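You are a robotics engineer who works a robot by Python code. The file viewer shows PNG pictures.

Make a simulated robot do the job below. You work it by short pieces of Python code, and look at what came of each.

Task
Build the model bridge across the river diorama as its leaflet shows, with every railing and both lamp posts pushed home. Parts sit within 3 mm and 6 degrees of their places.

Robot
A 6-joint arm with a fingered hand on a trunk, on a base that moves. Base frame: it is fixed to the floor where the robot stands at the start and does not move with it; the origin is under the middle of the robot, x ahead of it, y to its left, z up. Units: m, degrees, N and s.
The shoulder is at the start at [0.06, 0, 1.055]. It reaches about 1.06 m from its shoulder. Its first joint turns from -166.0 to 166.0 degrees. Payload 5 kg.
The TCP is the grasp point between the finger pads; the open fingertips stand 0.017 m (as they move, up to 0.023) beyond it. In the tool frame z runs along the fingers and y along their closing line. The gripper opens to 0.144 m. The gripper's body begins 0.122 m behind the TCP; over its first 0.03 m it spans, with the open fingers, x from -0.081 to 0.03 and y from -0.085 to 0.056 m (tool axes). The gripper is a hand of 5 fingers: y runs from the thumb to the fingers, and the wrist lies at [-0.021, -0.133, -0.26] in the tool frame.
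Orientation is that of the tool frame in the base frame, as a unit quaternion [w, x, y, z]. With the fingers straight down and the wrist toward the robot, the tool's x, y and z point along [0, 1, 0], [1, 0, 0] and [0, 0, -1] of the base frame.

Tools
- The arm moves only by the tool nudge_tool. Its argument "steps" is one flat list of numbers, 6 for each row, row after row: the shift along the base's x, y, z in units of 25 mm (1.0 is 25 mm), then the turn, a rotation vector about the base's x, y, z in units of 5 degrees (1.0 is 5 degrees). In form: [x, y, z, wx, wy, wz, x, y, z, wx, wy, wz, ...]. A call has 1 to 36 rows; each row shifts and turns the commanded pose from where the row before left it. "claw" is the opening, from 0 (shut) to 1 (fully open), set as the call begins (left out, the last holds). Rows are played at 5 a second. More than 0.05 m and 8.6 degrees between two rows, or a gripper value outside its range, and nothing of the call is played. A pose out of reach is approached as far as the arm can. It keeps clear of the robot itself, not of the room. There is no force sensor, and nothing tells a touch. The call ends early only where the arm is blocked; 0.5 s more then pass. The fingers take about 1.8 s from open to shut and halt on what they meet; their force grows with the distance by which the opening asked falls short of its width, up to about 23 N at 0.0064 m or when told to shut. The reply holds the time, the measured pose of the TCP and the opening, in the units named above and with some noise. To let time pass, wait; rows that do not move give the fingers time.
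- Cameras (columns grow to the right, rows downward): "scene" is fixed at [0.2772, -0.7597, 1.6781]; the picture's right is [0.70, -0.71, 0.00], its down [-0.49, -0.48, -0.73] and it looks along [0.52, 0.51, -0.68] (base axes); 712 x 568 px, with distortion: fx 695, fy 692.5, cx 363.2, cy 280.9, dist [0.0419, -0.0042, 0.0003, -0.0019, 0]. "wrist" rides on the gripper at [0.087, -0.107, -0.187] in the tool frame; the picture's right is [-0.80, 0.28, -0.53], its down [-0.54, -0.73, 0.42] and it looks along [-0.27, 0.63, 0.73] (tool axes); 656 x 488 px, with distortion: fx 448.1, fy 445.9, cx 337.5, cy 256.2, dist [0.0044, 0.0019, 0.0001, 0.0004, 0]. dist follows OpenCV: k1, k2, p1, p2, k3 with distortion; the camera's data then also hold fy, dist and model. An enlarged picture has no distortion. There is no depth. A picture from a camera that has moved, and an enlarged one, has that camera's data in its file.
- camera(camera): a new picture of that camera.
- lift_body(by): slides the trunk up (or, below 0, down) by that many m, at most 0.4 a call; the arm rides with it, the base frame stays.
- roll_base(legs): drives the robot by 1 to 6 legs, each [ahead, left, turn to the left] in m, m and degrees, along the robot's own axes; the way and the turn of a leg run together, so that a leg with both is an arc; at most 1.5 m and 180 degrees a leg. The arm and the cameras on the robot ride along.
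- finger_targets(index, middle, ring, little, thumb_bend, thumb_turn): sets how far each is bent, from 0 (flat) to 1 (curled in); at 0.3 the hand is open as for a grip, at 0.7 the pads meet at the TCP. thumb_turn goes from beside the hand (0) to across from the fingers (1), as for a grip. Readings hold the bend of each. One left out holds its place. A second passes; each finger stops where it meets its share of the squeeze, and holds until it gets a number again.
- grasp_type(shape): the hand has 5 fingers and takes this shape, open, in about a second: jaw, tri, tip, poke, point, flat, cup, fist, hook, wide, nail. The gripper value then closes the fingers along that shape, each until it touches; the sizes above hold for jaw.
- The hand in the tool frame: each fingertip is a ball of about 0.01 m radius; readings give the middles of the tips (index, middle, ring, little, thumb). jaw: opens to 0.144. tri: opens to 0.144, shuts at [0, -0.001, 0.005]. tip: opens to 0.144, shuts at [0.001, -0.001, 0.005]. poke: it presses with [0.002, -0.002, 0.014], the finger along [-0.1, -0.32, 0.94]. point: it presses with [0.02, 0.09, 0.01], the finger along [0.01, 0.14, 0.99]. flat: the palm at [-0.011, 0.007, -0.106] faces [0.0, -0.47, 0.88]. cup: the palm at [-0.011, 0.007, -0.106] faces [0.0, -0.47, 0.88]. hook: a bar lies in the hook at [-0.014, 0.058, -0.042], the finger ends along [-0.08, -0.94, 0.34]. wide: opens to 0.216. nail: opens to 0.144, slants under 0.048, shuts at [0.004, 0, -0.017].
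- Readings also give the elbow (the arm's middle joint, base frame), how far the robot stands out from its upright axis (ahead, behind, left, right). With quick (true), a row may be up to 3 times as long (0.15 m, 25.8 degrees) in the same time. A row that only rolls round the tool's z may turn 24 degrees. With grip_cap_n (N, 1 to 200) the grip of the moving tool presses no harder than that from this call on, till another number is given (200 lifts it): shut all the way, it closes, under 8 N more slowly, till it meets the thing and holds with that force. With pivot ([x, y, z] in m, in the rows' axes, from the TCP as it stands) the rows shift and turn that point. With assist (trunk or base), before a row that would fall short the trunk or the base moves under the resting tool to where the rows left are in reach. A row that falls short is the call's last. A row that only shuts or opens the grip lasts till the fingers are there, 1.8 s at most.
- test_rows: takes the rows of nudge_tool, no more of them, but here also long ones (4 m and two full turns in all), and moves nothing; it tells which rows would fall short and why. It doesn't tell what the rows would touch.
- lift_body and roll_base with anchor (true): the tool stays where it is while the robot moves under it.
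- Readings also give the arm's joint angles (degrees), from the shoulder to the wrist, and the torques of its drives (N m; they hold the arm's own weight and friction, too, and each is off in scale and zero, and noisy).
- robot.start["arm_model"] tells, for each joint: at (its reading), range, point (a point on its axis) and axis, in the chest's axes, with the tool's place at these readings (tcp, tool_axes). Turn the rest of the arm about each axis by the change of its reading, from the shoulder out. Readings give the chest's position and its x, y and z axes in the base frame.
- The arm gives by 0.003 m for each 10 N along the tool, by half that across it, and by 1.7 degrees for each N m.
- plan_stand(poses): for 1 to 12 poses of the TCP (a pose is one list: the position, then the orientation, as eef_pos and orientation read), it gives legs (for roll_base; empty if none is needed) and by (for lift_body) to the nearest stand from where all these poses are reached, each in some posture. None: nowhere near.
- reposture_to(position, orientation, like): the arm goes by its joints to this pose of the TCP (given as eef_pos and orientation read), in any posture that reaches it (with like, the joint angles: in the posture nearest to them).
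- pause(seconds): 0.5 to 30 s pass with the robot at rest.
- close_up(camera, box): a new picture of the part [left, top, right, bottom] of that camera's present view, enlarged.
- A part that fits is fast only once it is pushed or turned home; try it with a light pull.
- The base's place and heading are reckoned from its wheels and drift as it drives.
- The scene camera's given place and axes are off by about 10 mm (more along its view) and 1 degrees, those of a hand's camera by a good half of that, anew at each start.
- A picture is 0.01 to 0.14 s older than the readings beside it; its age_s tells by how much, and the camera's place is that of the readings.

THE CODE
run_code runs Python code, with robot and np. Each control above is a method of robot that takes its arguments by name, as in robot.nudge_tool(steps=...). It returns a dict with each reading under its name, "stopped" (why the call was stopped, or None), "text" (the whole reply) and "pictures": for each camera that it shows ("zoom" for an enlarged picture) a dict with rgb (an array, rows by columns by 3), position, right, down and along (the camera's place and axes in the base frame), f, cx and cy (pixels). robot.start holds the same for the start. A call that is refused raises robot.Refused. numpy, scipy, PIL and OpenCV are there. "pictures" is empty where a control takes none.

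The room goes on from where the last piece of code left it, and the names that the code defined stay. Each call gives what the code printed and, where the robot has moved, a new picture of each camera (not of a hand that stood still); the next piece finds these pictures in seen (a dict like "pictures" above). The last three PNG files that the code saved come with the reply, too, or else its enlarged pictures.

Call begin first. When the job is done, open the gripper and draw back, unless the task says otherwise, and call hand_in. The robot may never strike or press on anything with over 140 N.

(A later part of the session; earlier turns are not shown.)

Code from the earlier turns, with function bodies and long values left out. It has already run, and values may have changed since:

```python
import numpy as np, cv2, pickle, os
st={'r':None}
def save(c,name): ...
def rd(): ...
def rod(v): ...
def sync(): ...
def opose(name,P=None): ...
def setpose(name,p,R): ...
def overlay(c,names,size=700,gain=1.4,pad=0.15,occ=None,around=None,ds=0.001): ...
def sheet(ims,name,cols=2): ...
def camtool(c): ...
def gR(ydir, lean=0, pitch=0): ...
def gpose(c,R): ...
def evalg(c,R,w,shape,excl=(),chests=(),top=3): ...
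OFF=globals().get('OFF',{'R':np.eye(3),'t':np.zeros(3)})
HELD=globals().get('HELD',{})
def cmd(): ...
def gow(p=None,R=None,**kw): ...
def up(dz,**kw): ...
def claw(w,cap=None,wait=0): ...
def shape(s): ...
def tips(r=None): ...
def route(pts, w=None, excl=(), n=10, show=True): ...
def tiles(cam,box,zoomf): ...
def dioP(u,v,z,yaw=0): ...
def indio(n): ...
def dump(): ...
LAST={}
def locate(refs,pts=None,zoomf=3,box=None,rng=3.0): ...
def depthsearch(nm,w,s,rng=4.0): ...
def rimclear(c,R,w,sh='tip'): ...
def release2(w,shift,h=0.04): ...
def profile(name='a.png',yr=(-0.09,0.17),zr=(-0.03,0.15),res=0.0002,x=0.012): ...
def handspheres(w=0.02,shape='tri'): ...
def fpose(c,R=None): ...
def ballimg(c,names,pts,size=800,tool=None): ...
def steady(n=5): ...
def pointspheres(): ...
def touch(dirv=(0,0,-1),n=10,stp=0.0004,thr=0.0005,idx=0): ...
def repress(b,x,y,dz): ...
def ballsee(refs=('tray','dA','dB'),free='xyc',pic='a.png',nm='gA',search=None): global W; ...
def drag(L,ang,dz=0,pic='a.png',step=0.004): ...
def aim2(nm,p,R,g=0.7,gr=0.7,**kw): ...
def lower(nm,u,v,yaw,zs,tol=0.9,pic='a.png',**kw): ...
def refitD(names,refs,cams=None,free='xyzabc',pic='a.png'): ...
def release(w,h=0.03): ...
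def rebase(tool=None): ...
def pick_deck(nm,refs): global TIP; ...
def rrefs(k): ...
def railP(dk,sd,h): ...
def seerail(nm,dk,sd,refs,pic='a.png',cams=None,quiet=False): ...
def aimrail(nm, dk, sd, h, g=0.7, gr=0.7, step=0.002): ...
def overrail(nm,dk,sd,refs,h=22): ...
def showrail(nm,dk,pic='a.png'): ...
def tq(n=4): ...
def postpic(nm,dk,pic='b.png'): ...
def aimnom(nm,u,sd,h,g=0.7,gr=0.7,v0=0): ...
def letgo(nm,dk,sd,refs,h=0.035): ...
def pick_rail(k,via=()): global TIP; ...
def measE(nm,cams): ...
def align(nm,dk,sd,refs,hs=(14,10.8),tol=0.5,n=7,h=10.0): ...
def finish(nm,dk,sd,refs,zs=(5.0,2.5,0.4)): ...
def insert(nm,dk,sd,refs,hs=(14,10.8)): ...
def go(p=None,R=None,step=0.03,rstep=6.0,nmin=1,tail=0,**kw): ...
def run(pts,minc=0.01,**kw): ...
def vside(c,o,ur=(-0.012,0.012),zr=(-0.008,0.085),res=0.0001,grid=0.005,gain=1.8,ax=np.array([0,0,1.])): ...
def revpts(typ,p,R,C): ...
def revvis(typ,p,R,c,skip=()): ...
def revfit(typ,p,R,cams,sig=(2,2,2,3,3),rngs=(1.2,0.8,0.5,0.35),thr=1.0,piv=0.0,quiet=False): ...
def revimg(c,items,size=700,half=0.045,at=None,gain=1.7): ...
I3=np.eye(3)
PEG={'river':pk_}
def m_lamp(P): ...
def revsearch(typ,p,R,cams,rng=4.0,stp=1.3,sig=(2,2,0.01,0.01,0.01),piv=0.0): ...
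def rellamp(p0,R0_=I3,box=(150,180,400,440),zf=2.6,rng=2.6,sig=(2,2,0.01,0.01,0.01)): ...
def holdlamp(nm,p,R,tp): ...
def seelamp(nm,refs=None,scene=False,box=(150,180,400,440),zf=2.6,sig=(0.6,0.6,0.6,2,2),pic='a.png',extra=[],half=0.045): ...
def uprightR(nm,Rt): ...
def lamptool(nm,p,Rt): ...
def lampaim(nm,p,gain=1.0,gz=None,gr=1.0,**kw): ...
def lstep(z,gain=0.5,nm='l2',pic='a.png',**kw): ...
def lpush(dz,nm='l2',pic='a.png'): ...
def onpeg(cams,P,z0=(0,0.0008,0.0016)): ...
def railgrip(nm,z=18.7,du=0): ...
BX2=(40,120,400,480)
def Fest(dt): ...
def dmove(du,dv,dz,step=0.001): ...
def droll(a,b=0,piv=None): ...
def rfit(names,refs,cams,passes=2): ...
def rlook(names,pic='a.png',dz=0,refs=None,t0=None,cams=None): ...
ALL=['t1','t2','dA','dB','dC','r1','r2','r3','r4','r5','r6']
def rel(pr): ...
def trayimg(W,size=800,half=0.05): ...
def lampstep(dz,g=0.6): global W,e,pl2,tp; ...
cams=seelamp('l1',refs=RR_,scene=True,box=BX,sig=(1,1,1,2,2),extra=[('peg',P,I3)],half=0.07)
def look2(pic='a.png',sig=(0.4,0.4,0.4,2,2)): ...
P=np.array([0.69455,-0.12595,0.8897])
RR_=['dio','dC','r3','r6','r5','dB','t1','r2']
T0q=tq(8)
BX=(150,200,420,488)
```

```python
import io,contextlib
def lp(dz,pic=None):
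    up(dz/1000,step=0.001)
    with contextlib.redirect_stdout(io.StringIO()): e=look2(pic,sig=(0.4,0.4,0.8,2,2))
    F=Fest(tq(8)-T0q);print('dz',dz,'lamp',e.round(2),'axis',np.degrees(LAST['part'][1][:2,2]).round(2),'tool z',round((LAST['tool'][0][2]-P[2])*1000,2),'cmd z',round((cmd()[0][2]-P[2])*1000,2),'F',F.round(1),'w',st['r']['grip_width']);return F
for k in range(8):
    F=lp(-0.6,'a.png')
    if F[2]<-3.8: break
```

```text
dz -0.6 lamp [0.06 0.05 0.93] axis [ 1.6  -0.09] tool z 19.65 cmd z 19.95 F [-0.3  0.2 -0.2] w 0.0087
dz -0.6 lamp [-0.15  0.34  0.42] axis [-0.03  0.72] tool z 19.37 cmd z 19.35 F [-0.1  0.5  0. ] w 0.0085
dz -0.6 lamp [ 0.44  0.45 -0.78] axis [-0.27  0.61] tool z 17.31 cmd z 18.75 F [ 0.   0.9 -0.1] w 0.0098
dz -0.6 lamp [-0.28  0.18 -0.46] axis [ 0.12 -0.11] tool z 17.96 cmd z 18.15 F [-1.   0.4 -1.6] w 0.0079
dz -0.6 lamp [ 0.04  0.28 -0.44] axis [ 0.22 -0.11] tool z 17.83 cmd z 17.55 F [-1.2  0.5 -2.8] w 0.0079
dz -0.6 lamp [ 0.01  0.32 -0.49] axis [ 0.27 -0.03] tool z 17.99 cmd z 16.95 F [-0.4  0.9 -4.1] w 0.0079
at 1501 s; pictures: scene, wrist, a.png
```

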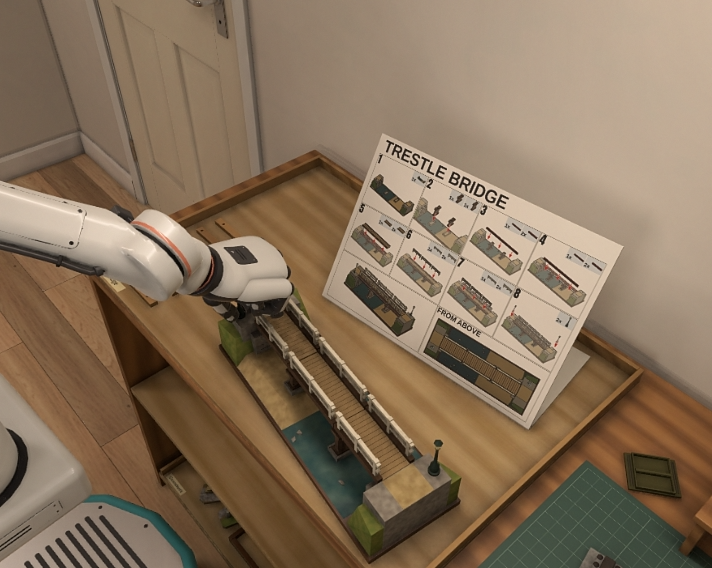

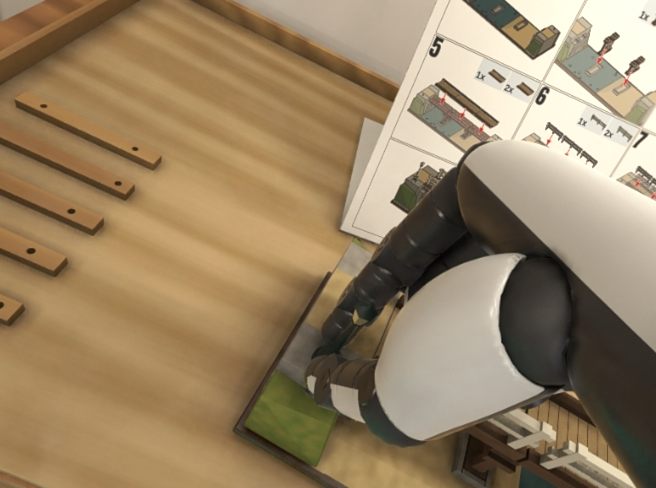

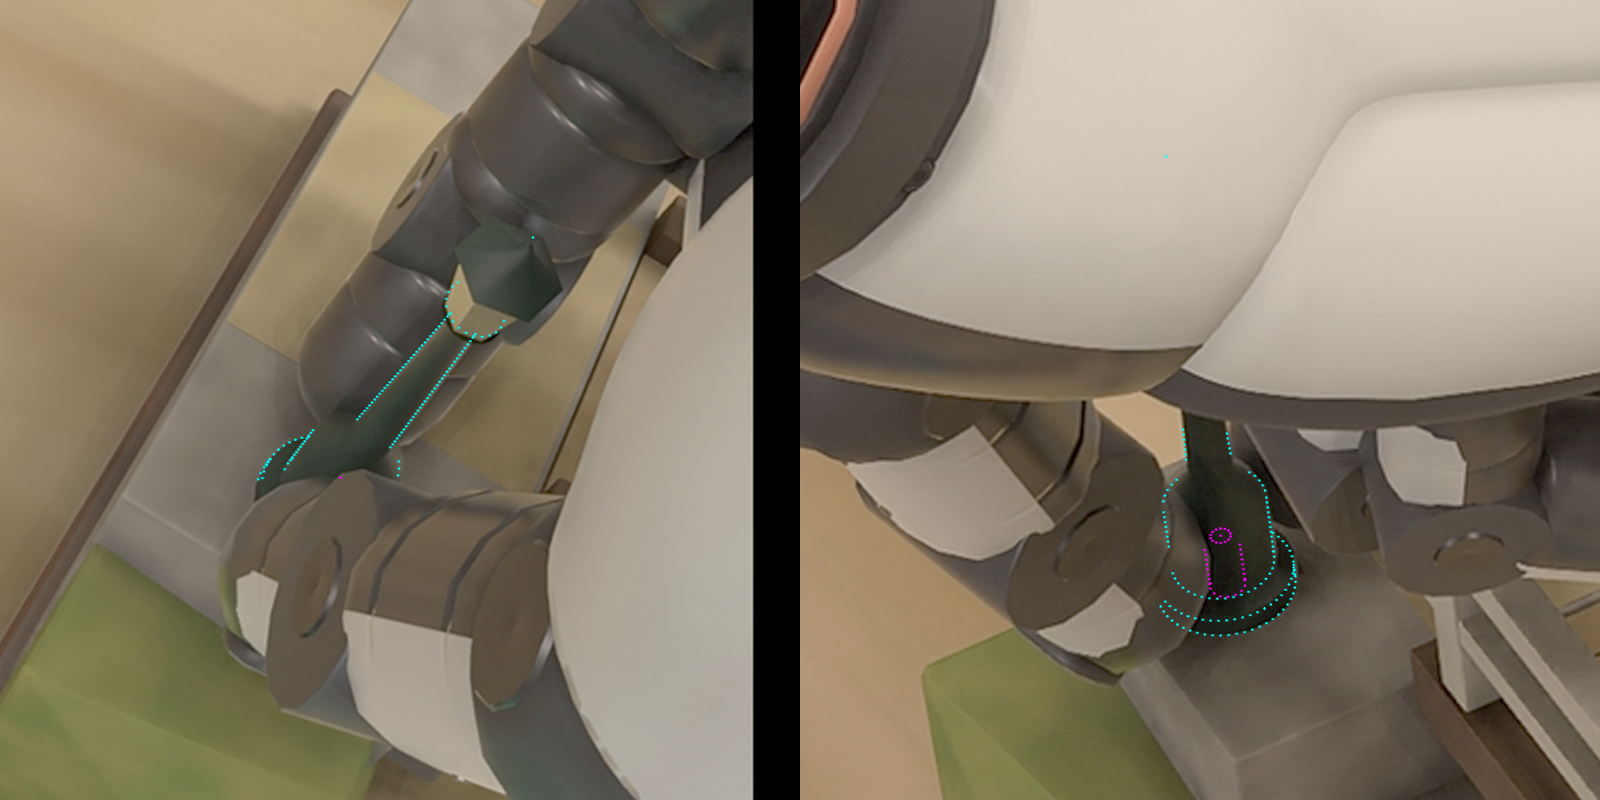

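```python
for dz in (1.5,0.8,0.8,0.8):
    F=lp(dz,'a.png')
    if F[2]>2.5: break
```

```text
dz 1.5 lamp [ 0.01  0.3  -0.46] axis [ 0.23 -0.16] tool z 18.24 cmd z 18.45 F [-3.   0.4 -2.1] w 0.0085
dz 0.8 lamp [ 0.07  0.3  -0.51] axis [ 0.21 -0.1 ] tool z 18.25 cmd z 19.25 F [-1.5  0.  -1.2] w 0.0082
dz 0.8 lamp [ 0.18  0.21 -0.49] axis [0.03 0.17] tool z 18.58 cmd z 20.05 F [-0.   0.1  1.2] w 0.0081
dz 0.8 lamp [ 0.02  0.26 -0.49] axis [0.36 0.03] tool z 18.51 cmd z 20.85 F [1.  0.8 2. ] w 0.0067
at 1521 s; pictures: scene, wrist, a.png
```

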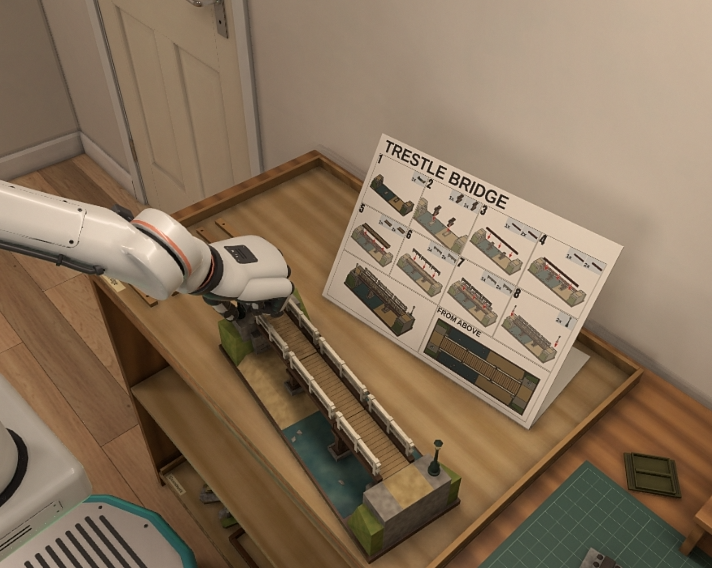

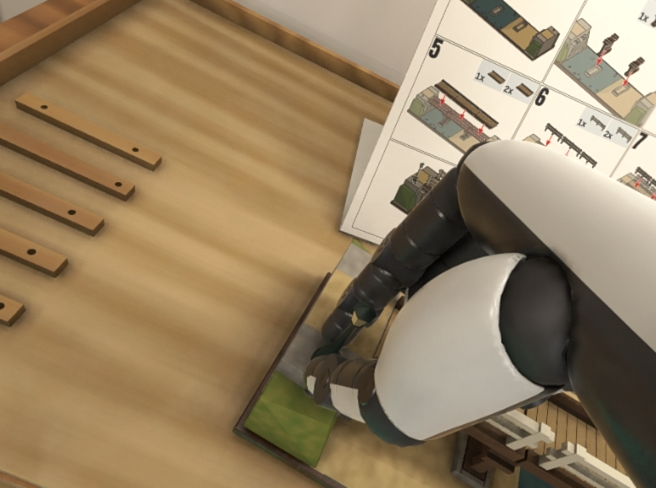

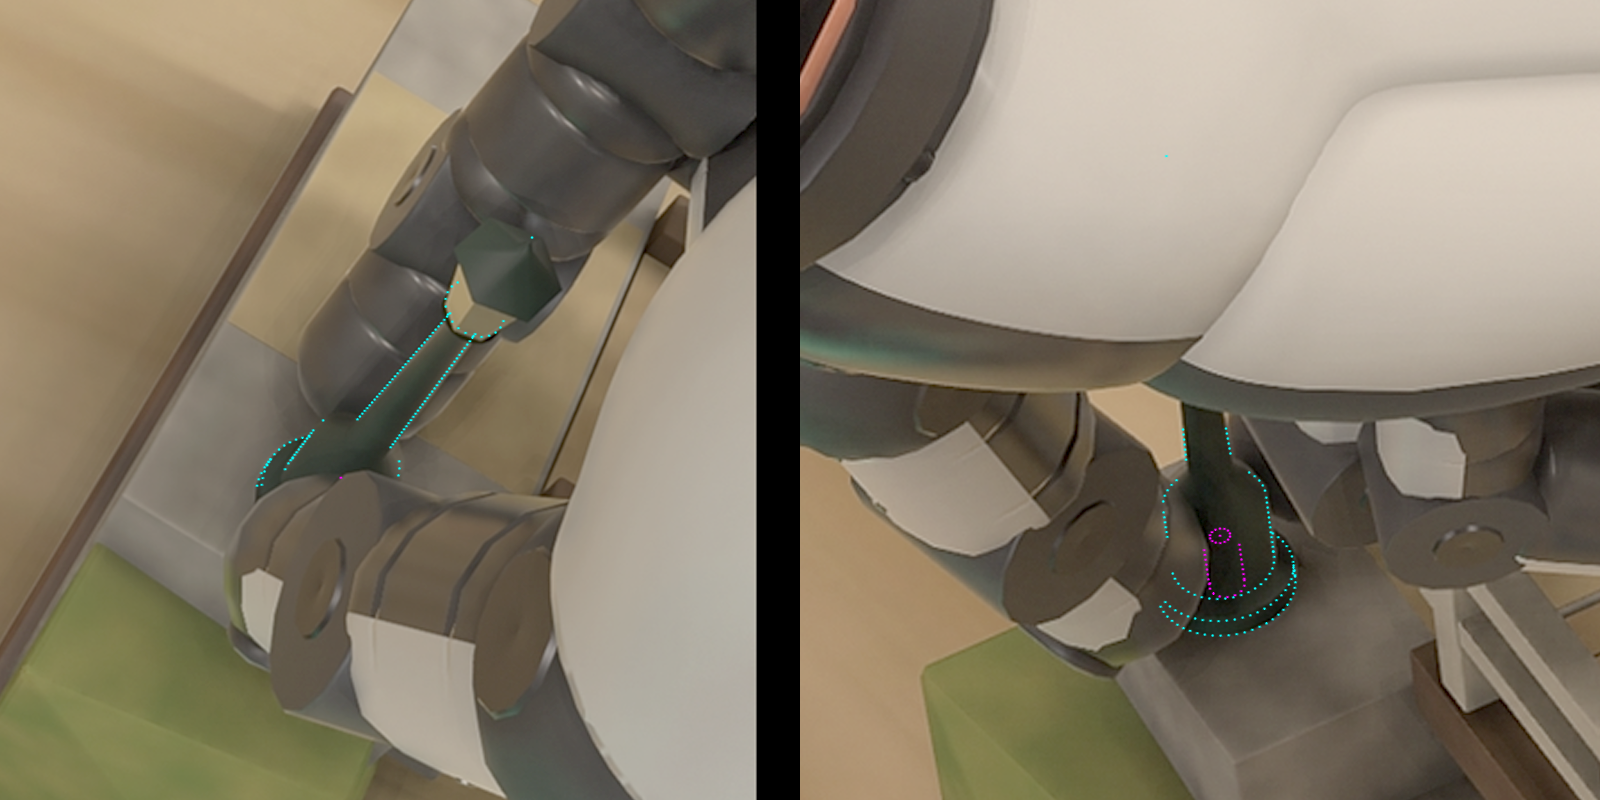

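```python
up(-0.0013,step=0.001)
claw(0,cap=2,wait=2);claw(0.032,wait=4);HELD.clear();setpose('l1',P,I3);rd();print(st['r']['grip_width'],tips())
p0,R0c=cmd();print(route([(p0+[0,0,0.09],R0c)],excl=['l1']))
up(0.02,step=0.005);up(0.075,step=0.01);dump()
run([(np.array([0.76,-0.06,1.06]),gR(-5,5,-3))],0.015)
save(seen['scene']['rgb'][:8,:8],'a.png')
```

```text
0.031 [[0.9, 26.1, 5.2], [-12.1, -6.2, -68.3], [0.2, -27.1, 3.7]]
[ 0.694 -0.126  0.999] [37, -20, 124, 22, 62, -61] e0.0 js1 dio:14.4 r6:20.3 dC:25.3
(0.0144, np.float64(6.486644678984635e-10))
[ 0.76 -0.06  1.06] [16, -18, 113, 0, 55, -30] e0.0 js3 l1:40.8 r6:82.4 r3:86.8
at 1530 s; pictures: scene, wrist, a.png
```

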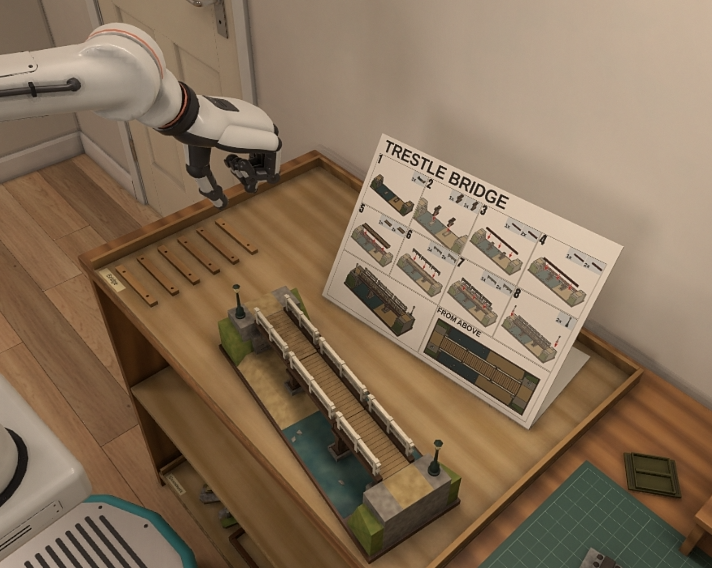

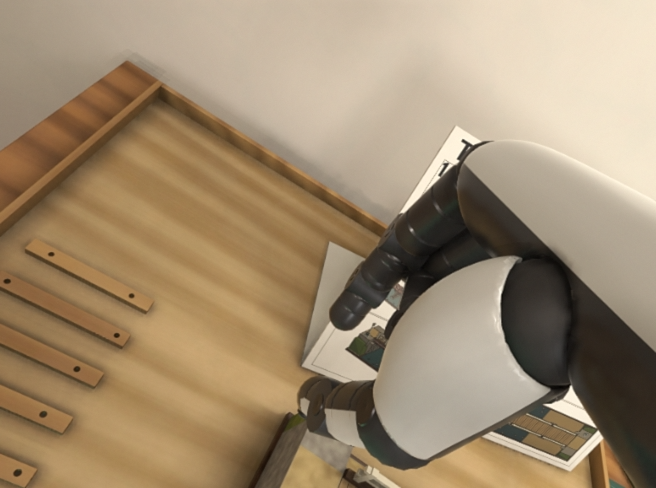

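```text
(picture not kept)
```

```python
lf=tiles('scene',(320,128,630,432),5);save(lf,'b.png');print(lf['rgb'].shape)
br=tiles('scene',(212,275,470,566),5);save(br,'c.png');print(br['rgb'].shape)
```

```text
(1528, 1548, 3)
(1459, 1289, 3)
at 1530 s; pictures: b.png, c.png
```

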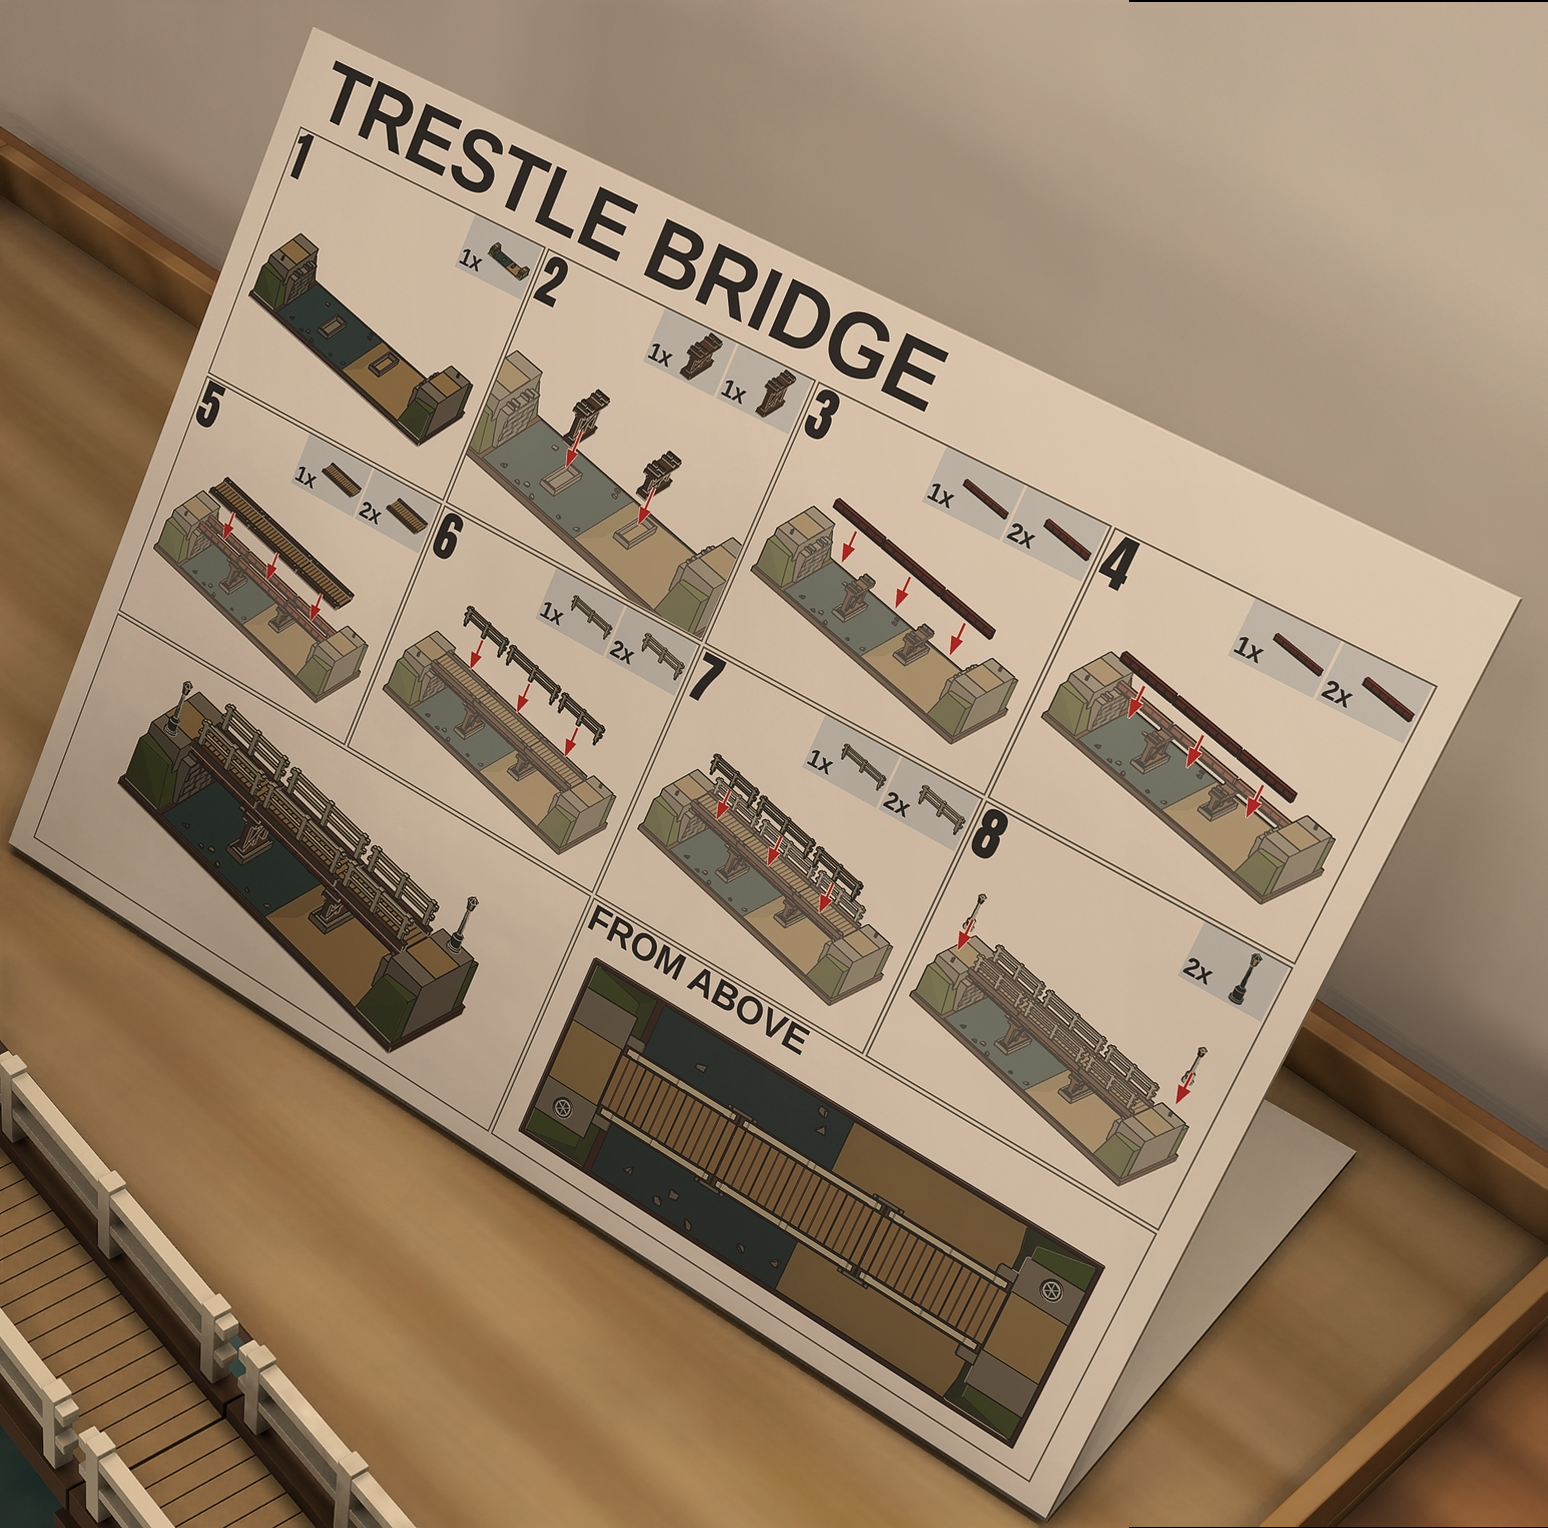

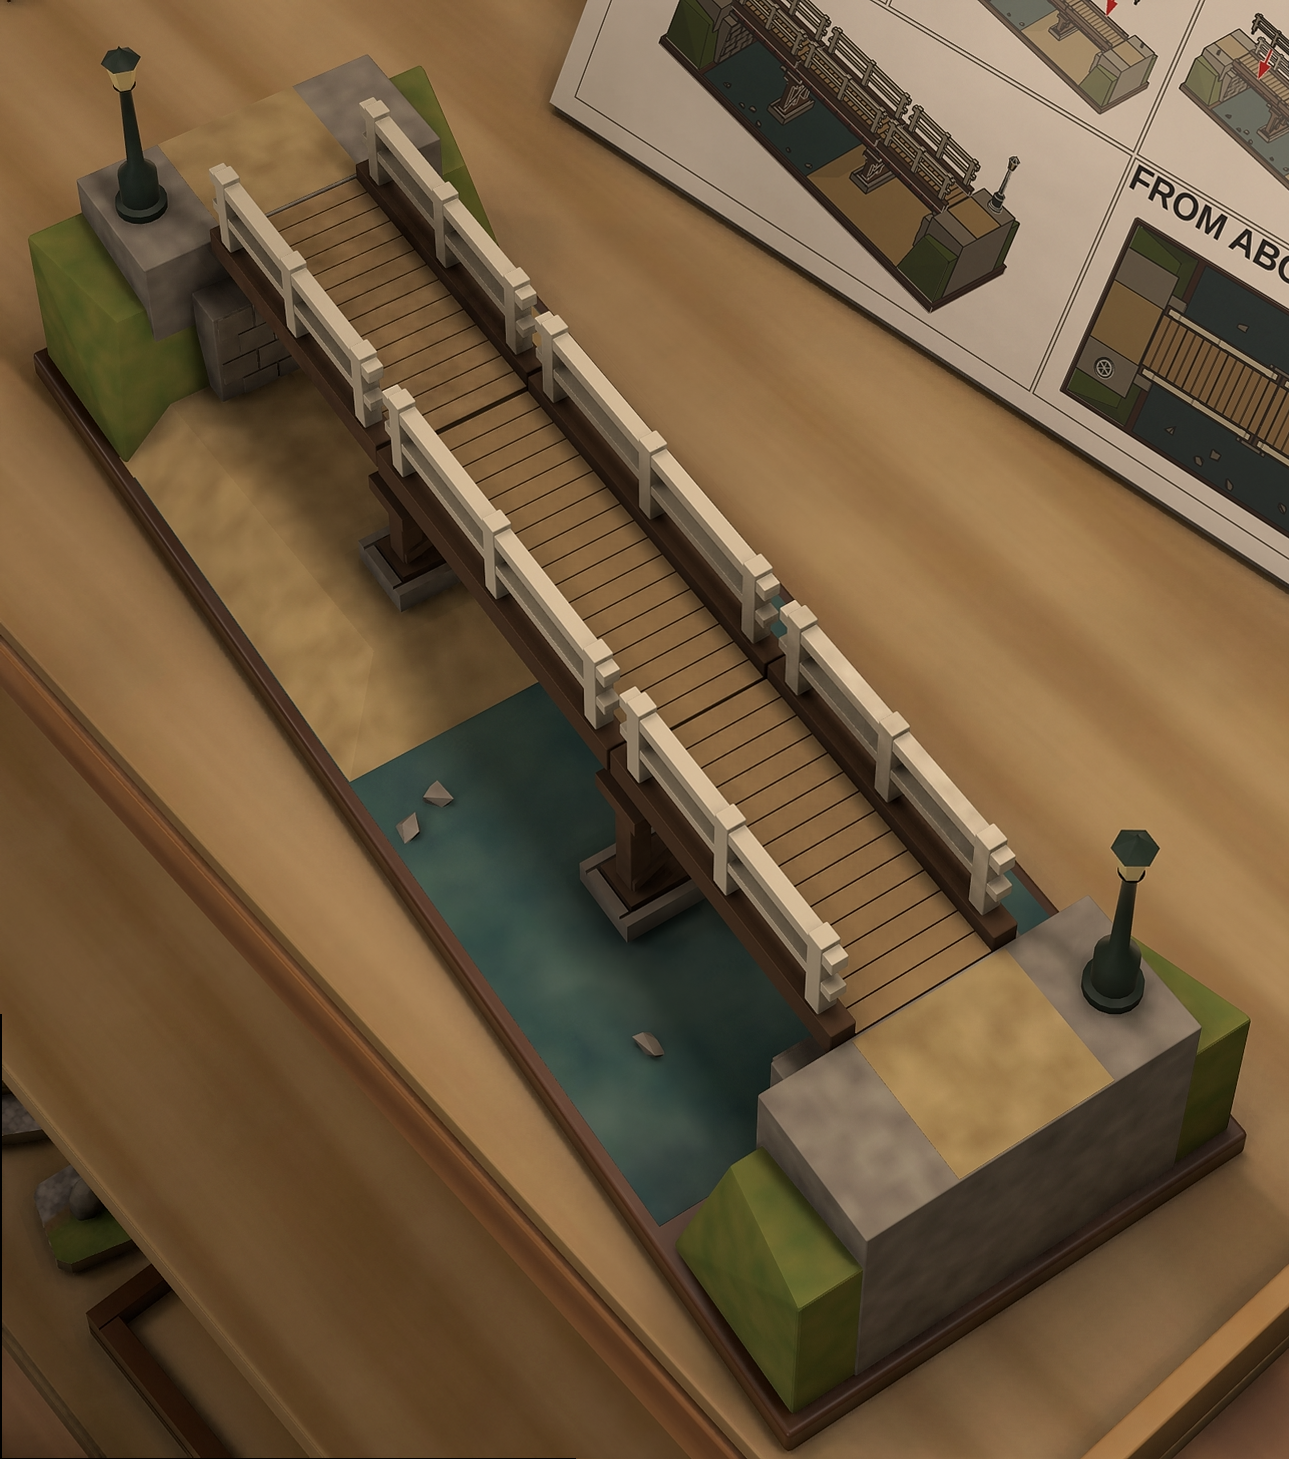

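```python
r=robot.roll_base(legs=[[-0.11,0,0]]);print(r['stopped']);sync();print(st['r']['chest position'],cmd()[0])
shape('tri');claw(0.013,cap=10,wait=6)
p0,R0c=cmd();run([(p0+[0.03,-0.05,0.06],R0c)],0.02)
r=robot.lift_body(by=-0.08);sync();print(st['r']['chest position'],cmd()[0])
TIP=np.array([0.0,-0.0008,0.0048])
c,R=railgrip('r5');run([(np.array([0.675,-0.28,1.01]),R)],0.02)
W,d=locate(['dio']+ALL,box=BX2,zoomf=2.6,rng=6);OFF['t']=OFF['t']+d;print(OFF['t'])
W,d=locate(['dio']+ALL,box=BX2,zoomf=2.6)
ch=np.array(st['r']['chest position'])
for nm in ['r6','r5','r4','r3','r2','r1']:
    c,R=railgrip(nm);print(nm,c.round(3),evalg(c,R,0.013,'tri',excl=[nm],chests=[ch],top=4))
save(overlay(W,ALL,800,pad=0.05),'a.png')
```

```text
None
[0.1137, -0.0008, 0.9547] [ 0.6487 -0.0612  1.0583]
[ 0.679 -0.111  1.118] [22, -10, 98, 0, 66, -38] e0.0 js2 dio:161.7 tray:238.7 leaf:280.9
[0.1131, -0.0005, 0.875] [ 0.679  -0.1114  1.0385]
[ 0.675 -0.28   1.01 ] [37, -1, 91, 3, 63, -48] e0.0 js2 r5:71.5 r6:74.4 r2:75.4
loc n2056 med0.08 inl0.86 seen-cmd [ 1.03 -0.58  0.94] [0.11 0.1  0.41] read-cmd [-1.35  0.42  0.87]
[0.0008 0.0026 0.0007]
loc n2087 med0.07 inl0.85 seen-cmd [ 0.05 -0.04  0.03] [0.14 0.14 0.43] read-cmd [-1.35  0.42  0.86]
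r6 [ 0.692 -0.203  0.914] r3:8.9 dC:11.7 gB:19.1 gA:25.8 | [27, -5, 108, 4, 45, -35] e0 arm338
r5 [ 0.667 -0.315  0.914] r2:8.7 dB:11.9 gE:19.3 gD:26.2 | [41, 2, 101, 13, 51, -56] e0 arm364
r4 [ 0.643 -0.426  0.914] r1:9.0 dA:12.0 gF:19.1 gC:26.1 | [52, 13, 88, 16, 60, -70] e0 arm388
r3 [ 0.742 -0.214  0.914] r6:10.1 dC:12.1 gA:18.6 gB:25.5 | [26, 3, 100, 2, 45, -32] e0 arm295
r2 [ 0.716 -0.326  0.914] r5:9.6 dB:12.4 gD:18.6 gE:25.2 | [39, 9, 92, 11, 51, -52] e0 arm321
r1 [ 0.692 -0.437  0.914] r4:10.0 l2:11.6 dA:12.2 gC:18.4 | [49, 19, 79, 14, 60, -66] e0 arm345
at 1542 s; pictures: scene, wrist, a.png
```

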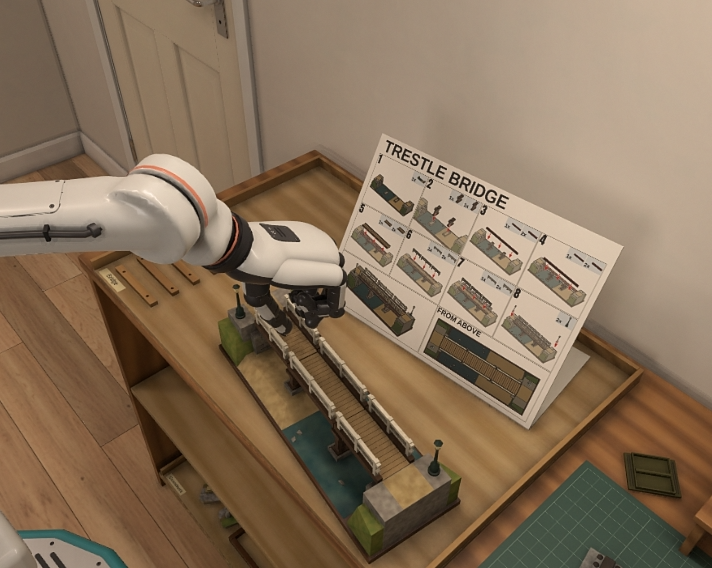

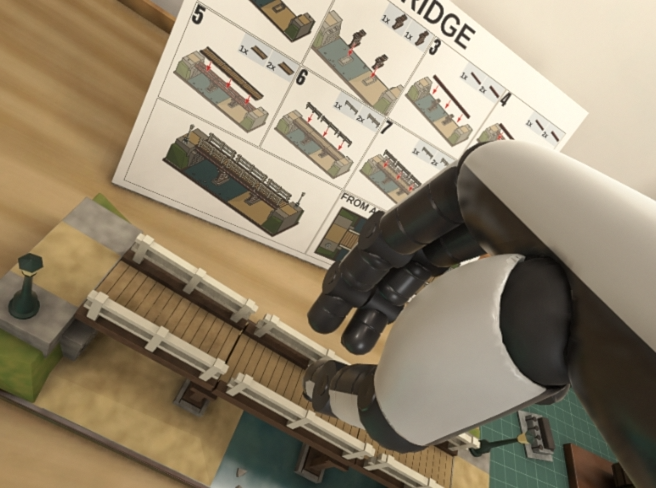

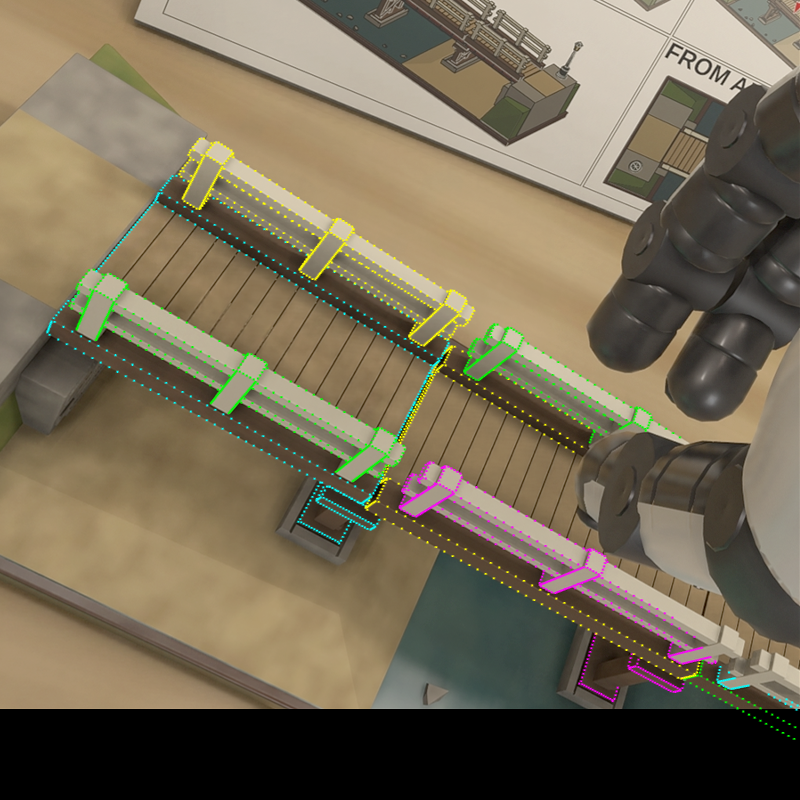

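```python
src='''
SPAN={'r6':('dC','r3',1),'r5':('dB','r2',1),'r4':('dA','r1',1),'r3':('dC','r6',-1),'r2':('dB','r5',-1),'r1':('dA','r4',-1)}
def quietly(f,*a,**k):
    with contextlib.redirect_stdout(io.StringIO()): return f(*a,**k)
def srow(tag,names,F=None):
    print(tag,' | '.join('%s %s %s'%(n,indio(n)[0].round(1).tolist(),indio(n)[1].round(1).tolist()) for n in names),'' if F is None else 'F %s'%F.round(1).tolist())
def approach(nm):
    global T0q
    dk,ot,sd=SPAN[nm];RD=opose('dio')[1];c,R=railgrip(nm);R=rod(RD[:,0]*np.radians(-1.3))@R;pg=gpose(c,R);p0,R0c=cmd();refs=['dio']+ALL
    quietly(run,[(np.array([p0[0],p0[1],max(p0[2],0.975)]),R0c),(np.array([pg[0],pg[1],0.975]),R),(pg+[0,0,0.028],R)],0.005)
    W,d=quietly(locate,refs,box=BX2,zoomf=2.6);dR=camtool(W)[1]@cmd()[1].T;assert np.abs(d).max()<0.003,d
    gow(pg-d+[0,0,0.004],dR.T@R,step=0.006);W,d=quietly(locate,refs,box=BX2,zoomf=2.6);dR=camtool(W)[1]@cmd()[1].T
    gow(pg-d,dR.T@R,step=0.002)
    for k in range(3):
        W,d=quietly(locate,refs,box=BX2,zoomf=2.6);tp=camtool(W);e=tp[1].T@(c-tp[0])-TIP;print(nm,'centring',(e*1000).round(2))
        if abs(e[1])<0.0004 and abs(e[2])<0.0008: break
        if k<2: gow(cmd()[0]+tp[1]@(e*[0,0.6,0.6]),step=0.001)
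    assert abs(e[1])<0.0009 and abs(e[2])<0.0012
    T0q=tq(8)
def press(nm,Fmax=7.5):
    dk,ot,sd=SPAN[nm];names=[nm,dk,ot];refs=['dio']+[n for n in ALL if n not in names];z0=cmd()[0][2];tv=0
    F=quietly(rlook,names,pic=None,refs=refs);srow('open ',names)
    claw(0,cap=10,wait=4);F=quietly(rlook,names,pic=None,refs=refs);srow('pinch',names,F)
    for k in range(5):
        m=(indio(nm)[1][0]+indio(ot)[1][0])/2;dv=float(np.clip((m-0.3*(k==0)*m)*0.3,-0.3,0.3))-0.1*sd;tv+=dv
        dmove(0,dv,-1.6);F=quietly(rlook,names,pic=None,refs=refs);srow('push ',names,F)
        if F[2]<-Fmax or abs(indio(ot)[1][0])>1.3 or abs(indio(nm)[1][0])>3: break
    im=overlay(LAST['cams'][0],names,700,pad=0.1)
    dmove(0,-0.5*tv-0.2*sd,(z0-cmd()[0][2])*1000-0.5,step=0.002)
    claw(0,cap=2,wait=2);claw(0.013,wait=3);up(0.012,step=0.004);up(0.023,step=0.008)
    quietly(rlook,names,pic=None,refs=refs);srow('after',names)
    sheet([im]+[overlay(c_,names,700,pad=0.1) for c_ in LAST['cams']],'a.png',cols=3)
'''
open('lib21.py','w').write(src);exec(src)
approach('r6');press('r6')
```

```text
r6 centring [ 0.24 -0.01  0.  ]
open  r6 [114.1, 25.9, 85.6] [-0.1, -0.1, -0.1] | dC [113.8, 0.5, 70.0] [0.6, -0.1, -0.1] | r3 [114.1, -25.2, 85.6] [-0.0, -0.1, -0.4] 
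pinch r6 [113.6, 24.9, 86.4] [-0.3, 0.6, 0.2] | dC [113.7, -0.0, 70.1] [0.5, -0.1, 0.0] | r3 [114.0, -25.7, 85.8] [-0.0, -0.1, -0.3] F [-0.1, -0.1, -0.0]
push  r6 [113.6, 24.9, 85.7] [-0.1, -0.2, 0.4] | dC [113.7, -0.1, 70.2] [0.4, -0.2, 0.2] | r3 [114.1, -25.8, 85.9] [-0.1, -0.1, -0.2] F [0.2, 0.1, -1.7]
push  r6 [113.8, 24.8, 85.7] [-0.0, -0.2, 0.4] | dC [113.9, -0.1, 70.3] [0.4, -0.3, 0.3] | r3 [114.2, -25.8, 85.9] [-0.2, -0.1, -0.2] F [0.5, 0.5, -3.9]
push  r6 [113.8, 24.8, 85.7] [-0.0, -0.2, 0.4] | dC [113.9, -0.0, 70.4] [0.4, -0.4, 0.3] | r3 [114.2, -25.8, 85.9] [-0.2, -0.1, -0.2] F [0.5, -0.2, -5.6]
push  r6 [113.8, 24.8, 85.7] [0.2, -0.2, 0.4] | dC [113.9, -0.1, 70.4] [0.3, -0.4, 0.3] | r3 [114.2, -25.8, 85.9] [-0.2, -0.1, -0.2] F [0.5, -0.3, -7.2]
push  r6 [113.8, 24.8, 85.7] [1.0, -0.2, 0.4] | dC [114.0, -0.0, 70.4] [0.2, -0.5, 0.4] | r3 [114.2, -25.8, 86.0] [-0.3, -0.1, -0.2] F [0.6, 0.3, -8.3]
after r6 [114.3, 25.0, 85.7] [-0.1, -0.2, 0.3] | dC [114.0, 0.1, 70.4] [0.6, -0.5, 0.2] | r3 [114.2, -25.8, 85.8] [-0.0, -0.2, -0.3]
at 1587 s; pictures: scene, wrist
```

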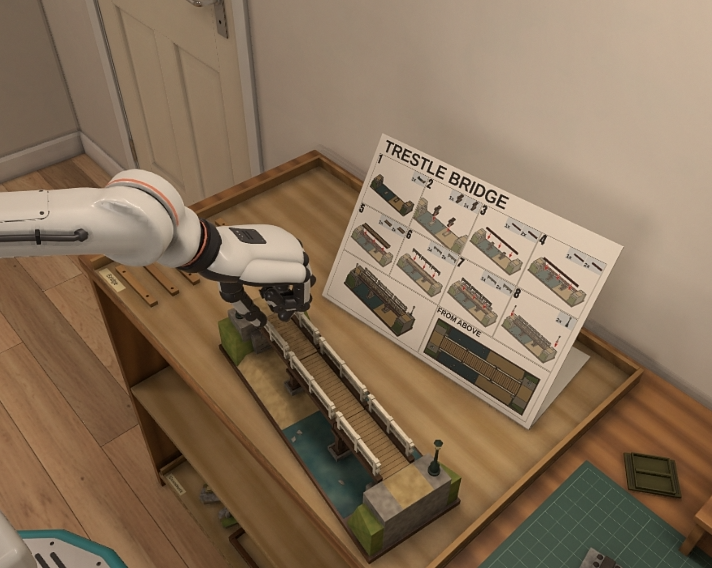

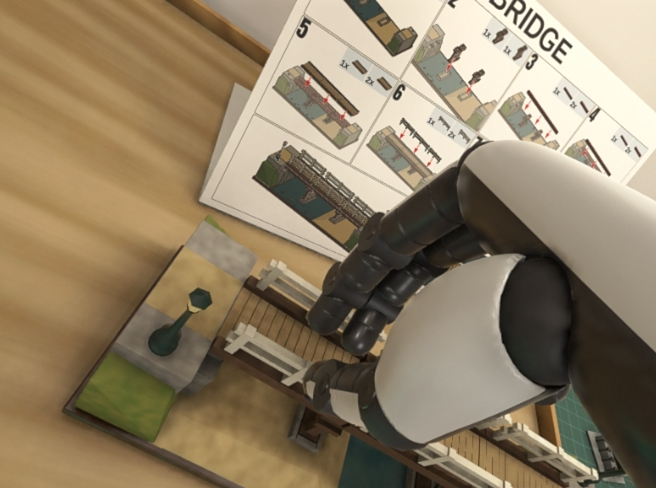

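```python
setpose('dC',*dioP(113.9,0.0,70.05,0.1))
approach('r5');press('r5');approach('r4');press('r4')
sheet([overlay(c_,['r4','dA','r1'],700,pad=0.1) for c_ in LAST['cams']],'a.png')
```

```text
r5 centring [ 0.2  -0.36 -0.2 ]
open  r5 [-0.4, 26.3, 85.4] [0.0, -0.1, -0.2] | dB [-0.3, 1.1, 69.7] [0.2, 0.1, -0.1] | r2 [-0.4, -24.2, 85.6] [0.0, -0.1, 0.1] 
pinch r5 [-0.6, 25.0, 86.2] [1.5, -0.2, 0.1] | dB [-0.4, -0.1, 69.8] [0.2, 0.1, 0.2] | r2 [-0.4, -24.9, 85.8] [0.4, -0.0, -0.2] F [-0.2, -0.0, 0.1]
push  r5 [-1.0, 25.6, 85.5] [0.9, -0.0, 0.3] | dB [-0.7, 0.2, 69.7] [0.2, 0.1, 0.2] | r2 [-0.7, -25.2, 85.7] [-0.0, -0.0, 0.3] F [-0.1, 0.2, -0.9]
push  r5 [-1.0, 25.6, 85.4] [0.6, -0.0, 0.3] | dB [-0.7, 0.1, 69.8] [-0.0, 0.1, 0.2] | r2 [-0.7, -25.1, 85.8] [-0.2, -0.1, 0.3] F [0.2, 0.3, -3.9]
push  r5 [-1.0, 25.7, 85.5] [0.9, -0.1, 0.4] | dB [-0.7, 0.1, 69.9] [-0.2, 0.0, 0.2] | r2 [-0.7, -25.1, 86.0] [-0.4, -0.1, 0.3] F [-0.1, 0.7, -5.7]
push  r5 [-1.1, 25.6, 85.5] [0.7, -0.1, 0.4] | dB [-0.7, 0.0, 70.0] [-0.2, -0.0, 0.3] | r2 [-0.7, -25.2, 86.0] [-0.5, -0.1, 0.3] F [-0.4, 0.6, -7.3]
push  r5 [-1.1, 25.4, 85.5] [1.2, -0.2, 0.4] | dB [-0.8, -0.1, 69.9] [-0.3, -0.1, 0.3] | r2 [-0.8, -25.4, 85.9] [-0.4, -0.0, 0.2] F [-0.4, -0.2, -10.1]
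after r5 [-0.8, 25.9, 85.6] [-0.0, -0.1, 0.6] | dB [-0.5, 0.8, 69.9] [0.5, -0.1, 0.3] | r2 [-0.5, -24.7, 85.7] [-0.0, -0.1, 0.4] 
r4 centring [-0.44  0.15 -0.23]
open  r4 [-114.0, 26.1, 85.3] [0.0, 0.0, 0.0] | dA [-113.7, 0.6, 69.9] [0.3, -0.1, 0.1] | r1 [-114.1, -24.9, 85.5] [0.2, 0.1, 0.3] 
pinch r4 [-114.0, 25.5, 85.9] [3.1, 0.3, 0.5] | dA [-113.6, 0.4, 69.7] [-0.2, 0.1, 0.1] | r1 [-113.9, -25.1, 85.6] [0.2, 0.1, 0.4] F [-0.8, -0.2, -0.3]
push  r4 [-114.0, 25.7, 85.4] [2.8, 0.0, 0.5] | dA [-113.6, 0.5, 69.8] [-0.3, 0.1, 0.3] | r1 [-113.8, -25.0, 85.6] [-0.0, 0.1, 0.5] F [-0.9, 0.2, -2.7]
push  r4 [-114.0, 25.8, 85.4] [2.4, 0.0, 0.6] | dA [-113.6, 0.5, 69.8] [-0.5, 0.0, 0.3] | r1 [-113.8, -24.9, 85.8] [-0.2, 0.1, 0.5] F [-0.5, 0.5, -2.9]
push  r4 [-114.0, 25.9, 85.4] [2.2, -0.0, 0.5] | dA [-113.6, 0.6, 70.0] [-0.8, -0.0, 0.3] | r1 [-113.8, -24.8, 86.1] [-0.5, 0.1, 0.5] F [-1.6, 0.4, -6.5]
push  r4 [-114.0, 25.7, 85.5] [3.0, -0.0, 0.5] | dA [-113.6, 0.4, 69.8] [-0.6, 0.0, 0.2] | r1 [-113.9, -24.9, 85.9] [-0.3, 0.1, 0.5] F [-2.4, -0.9, -8.1]
after r4 [-114.0, 25.4, 85.4] [-0.0, 0.0, 0.1] | dA [-113.7, 0.3, 69.7] [0.3, -0.0, -0.0] | r1 [-114.1, -25.3, 85.5] [-0.0, 0.0, 0.3]
at 1675 s; pictures: scene, wrist, a.png
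```

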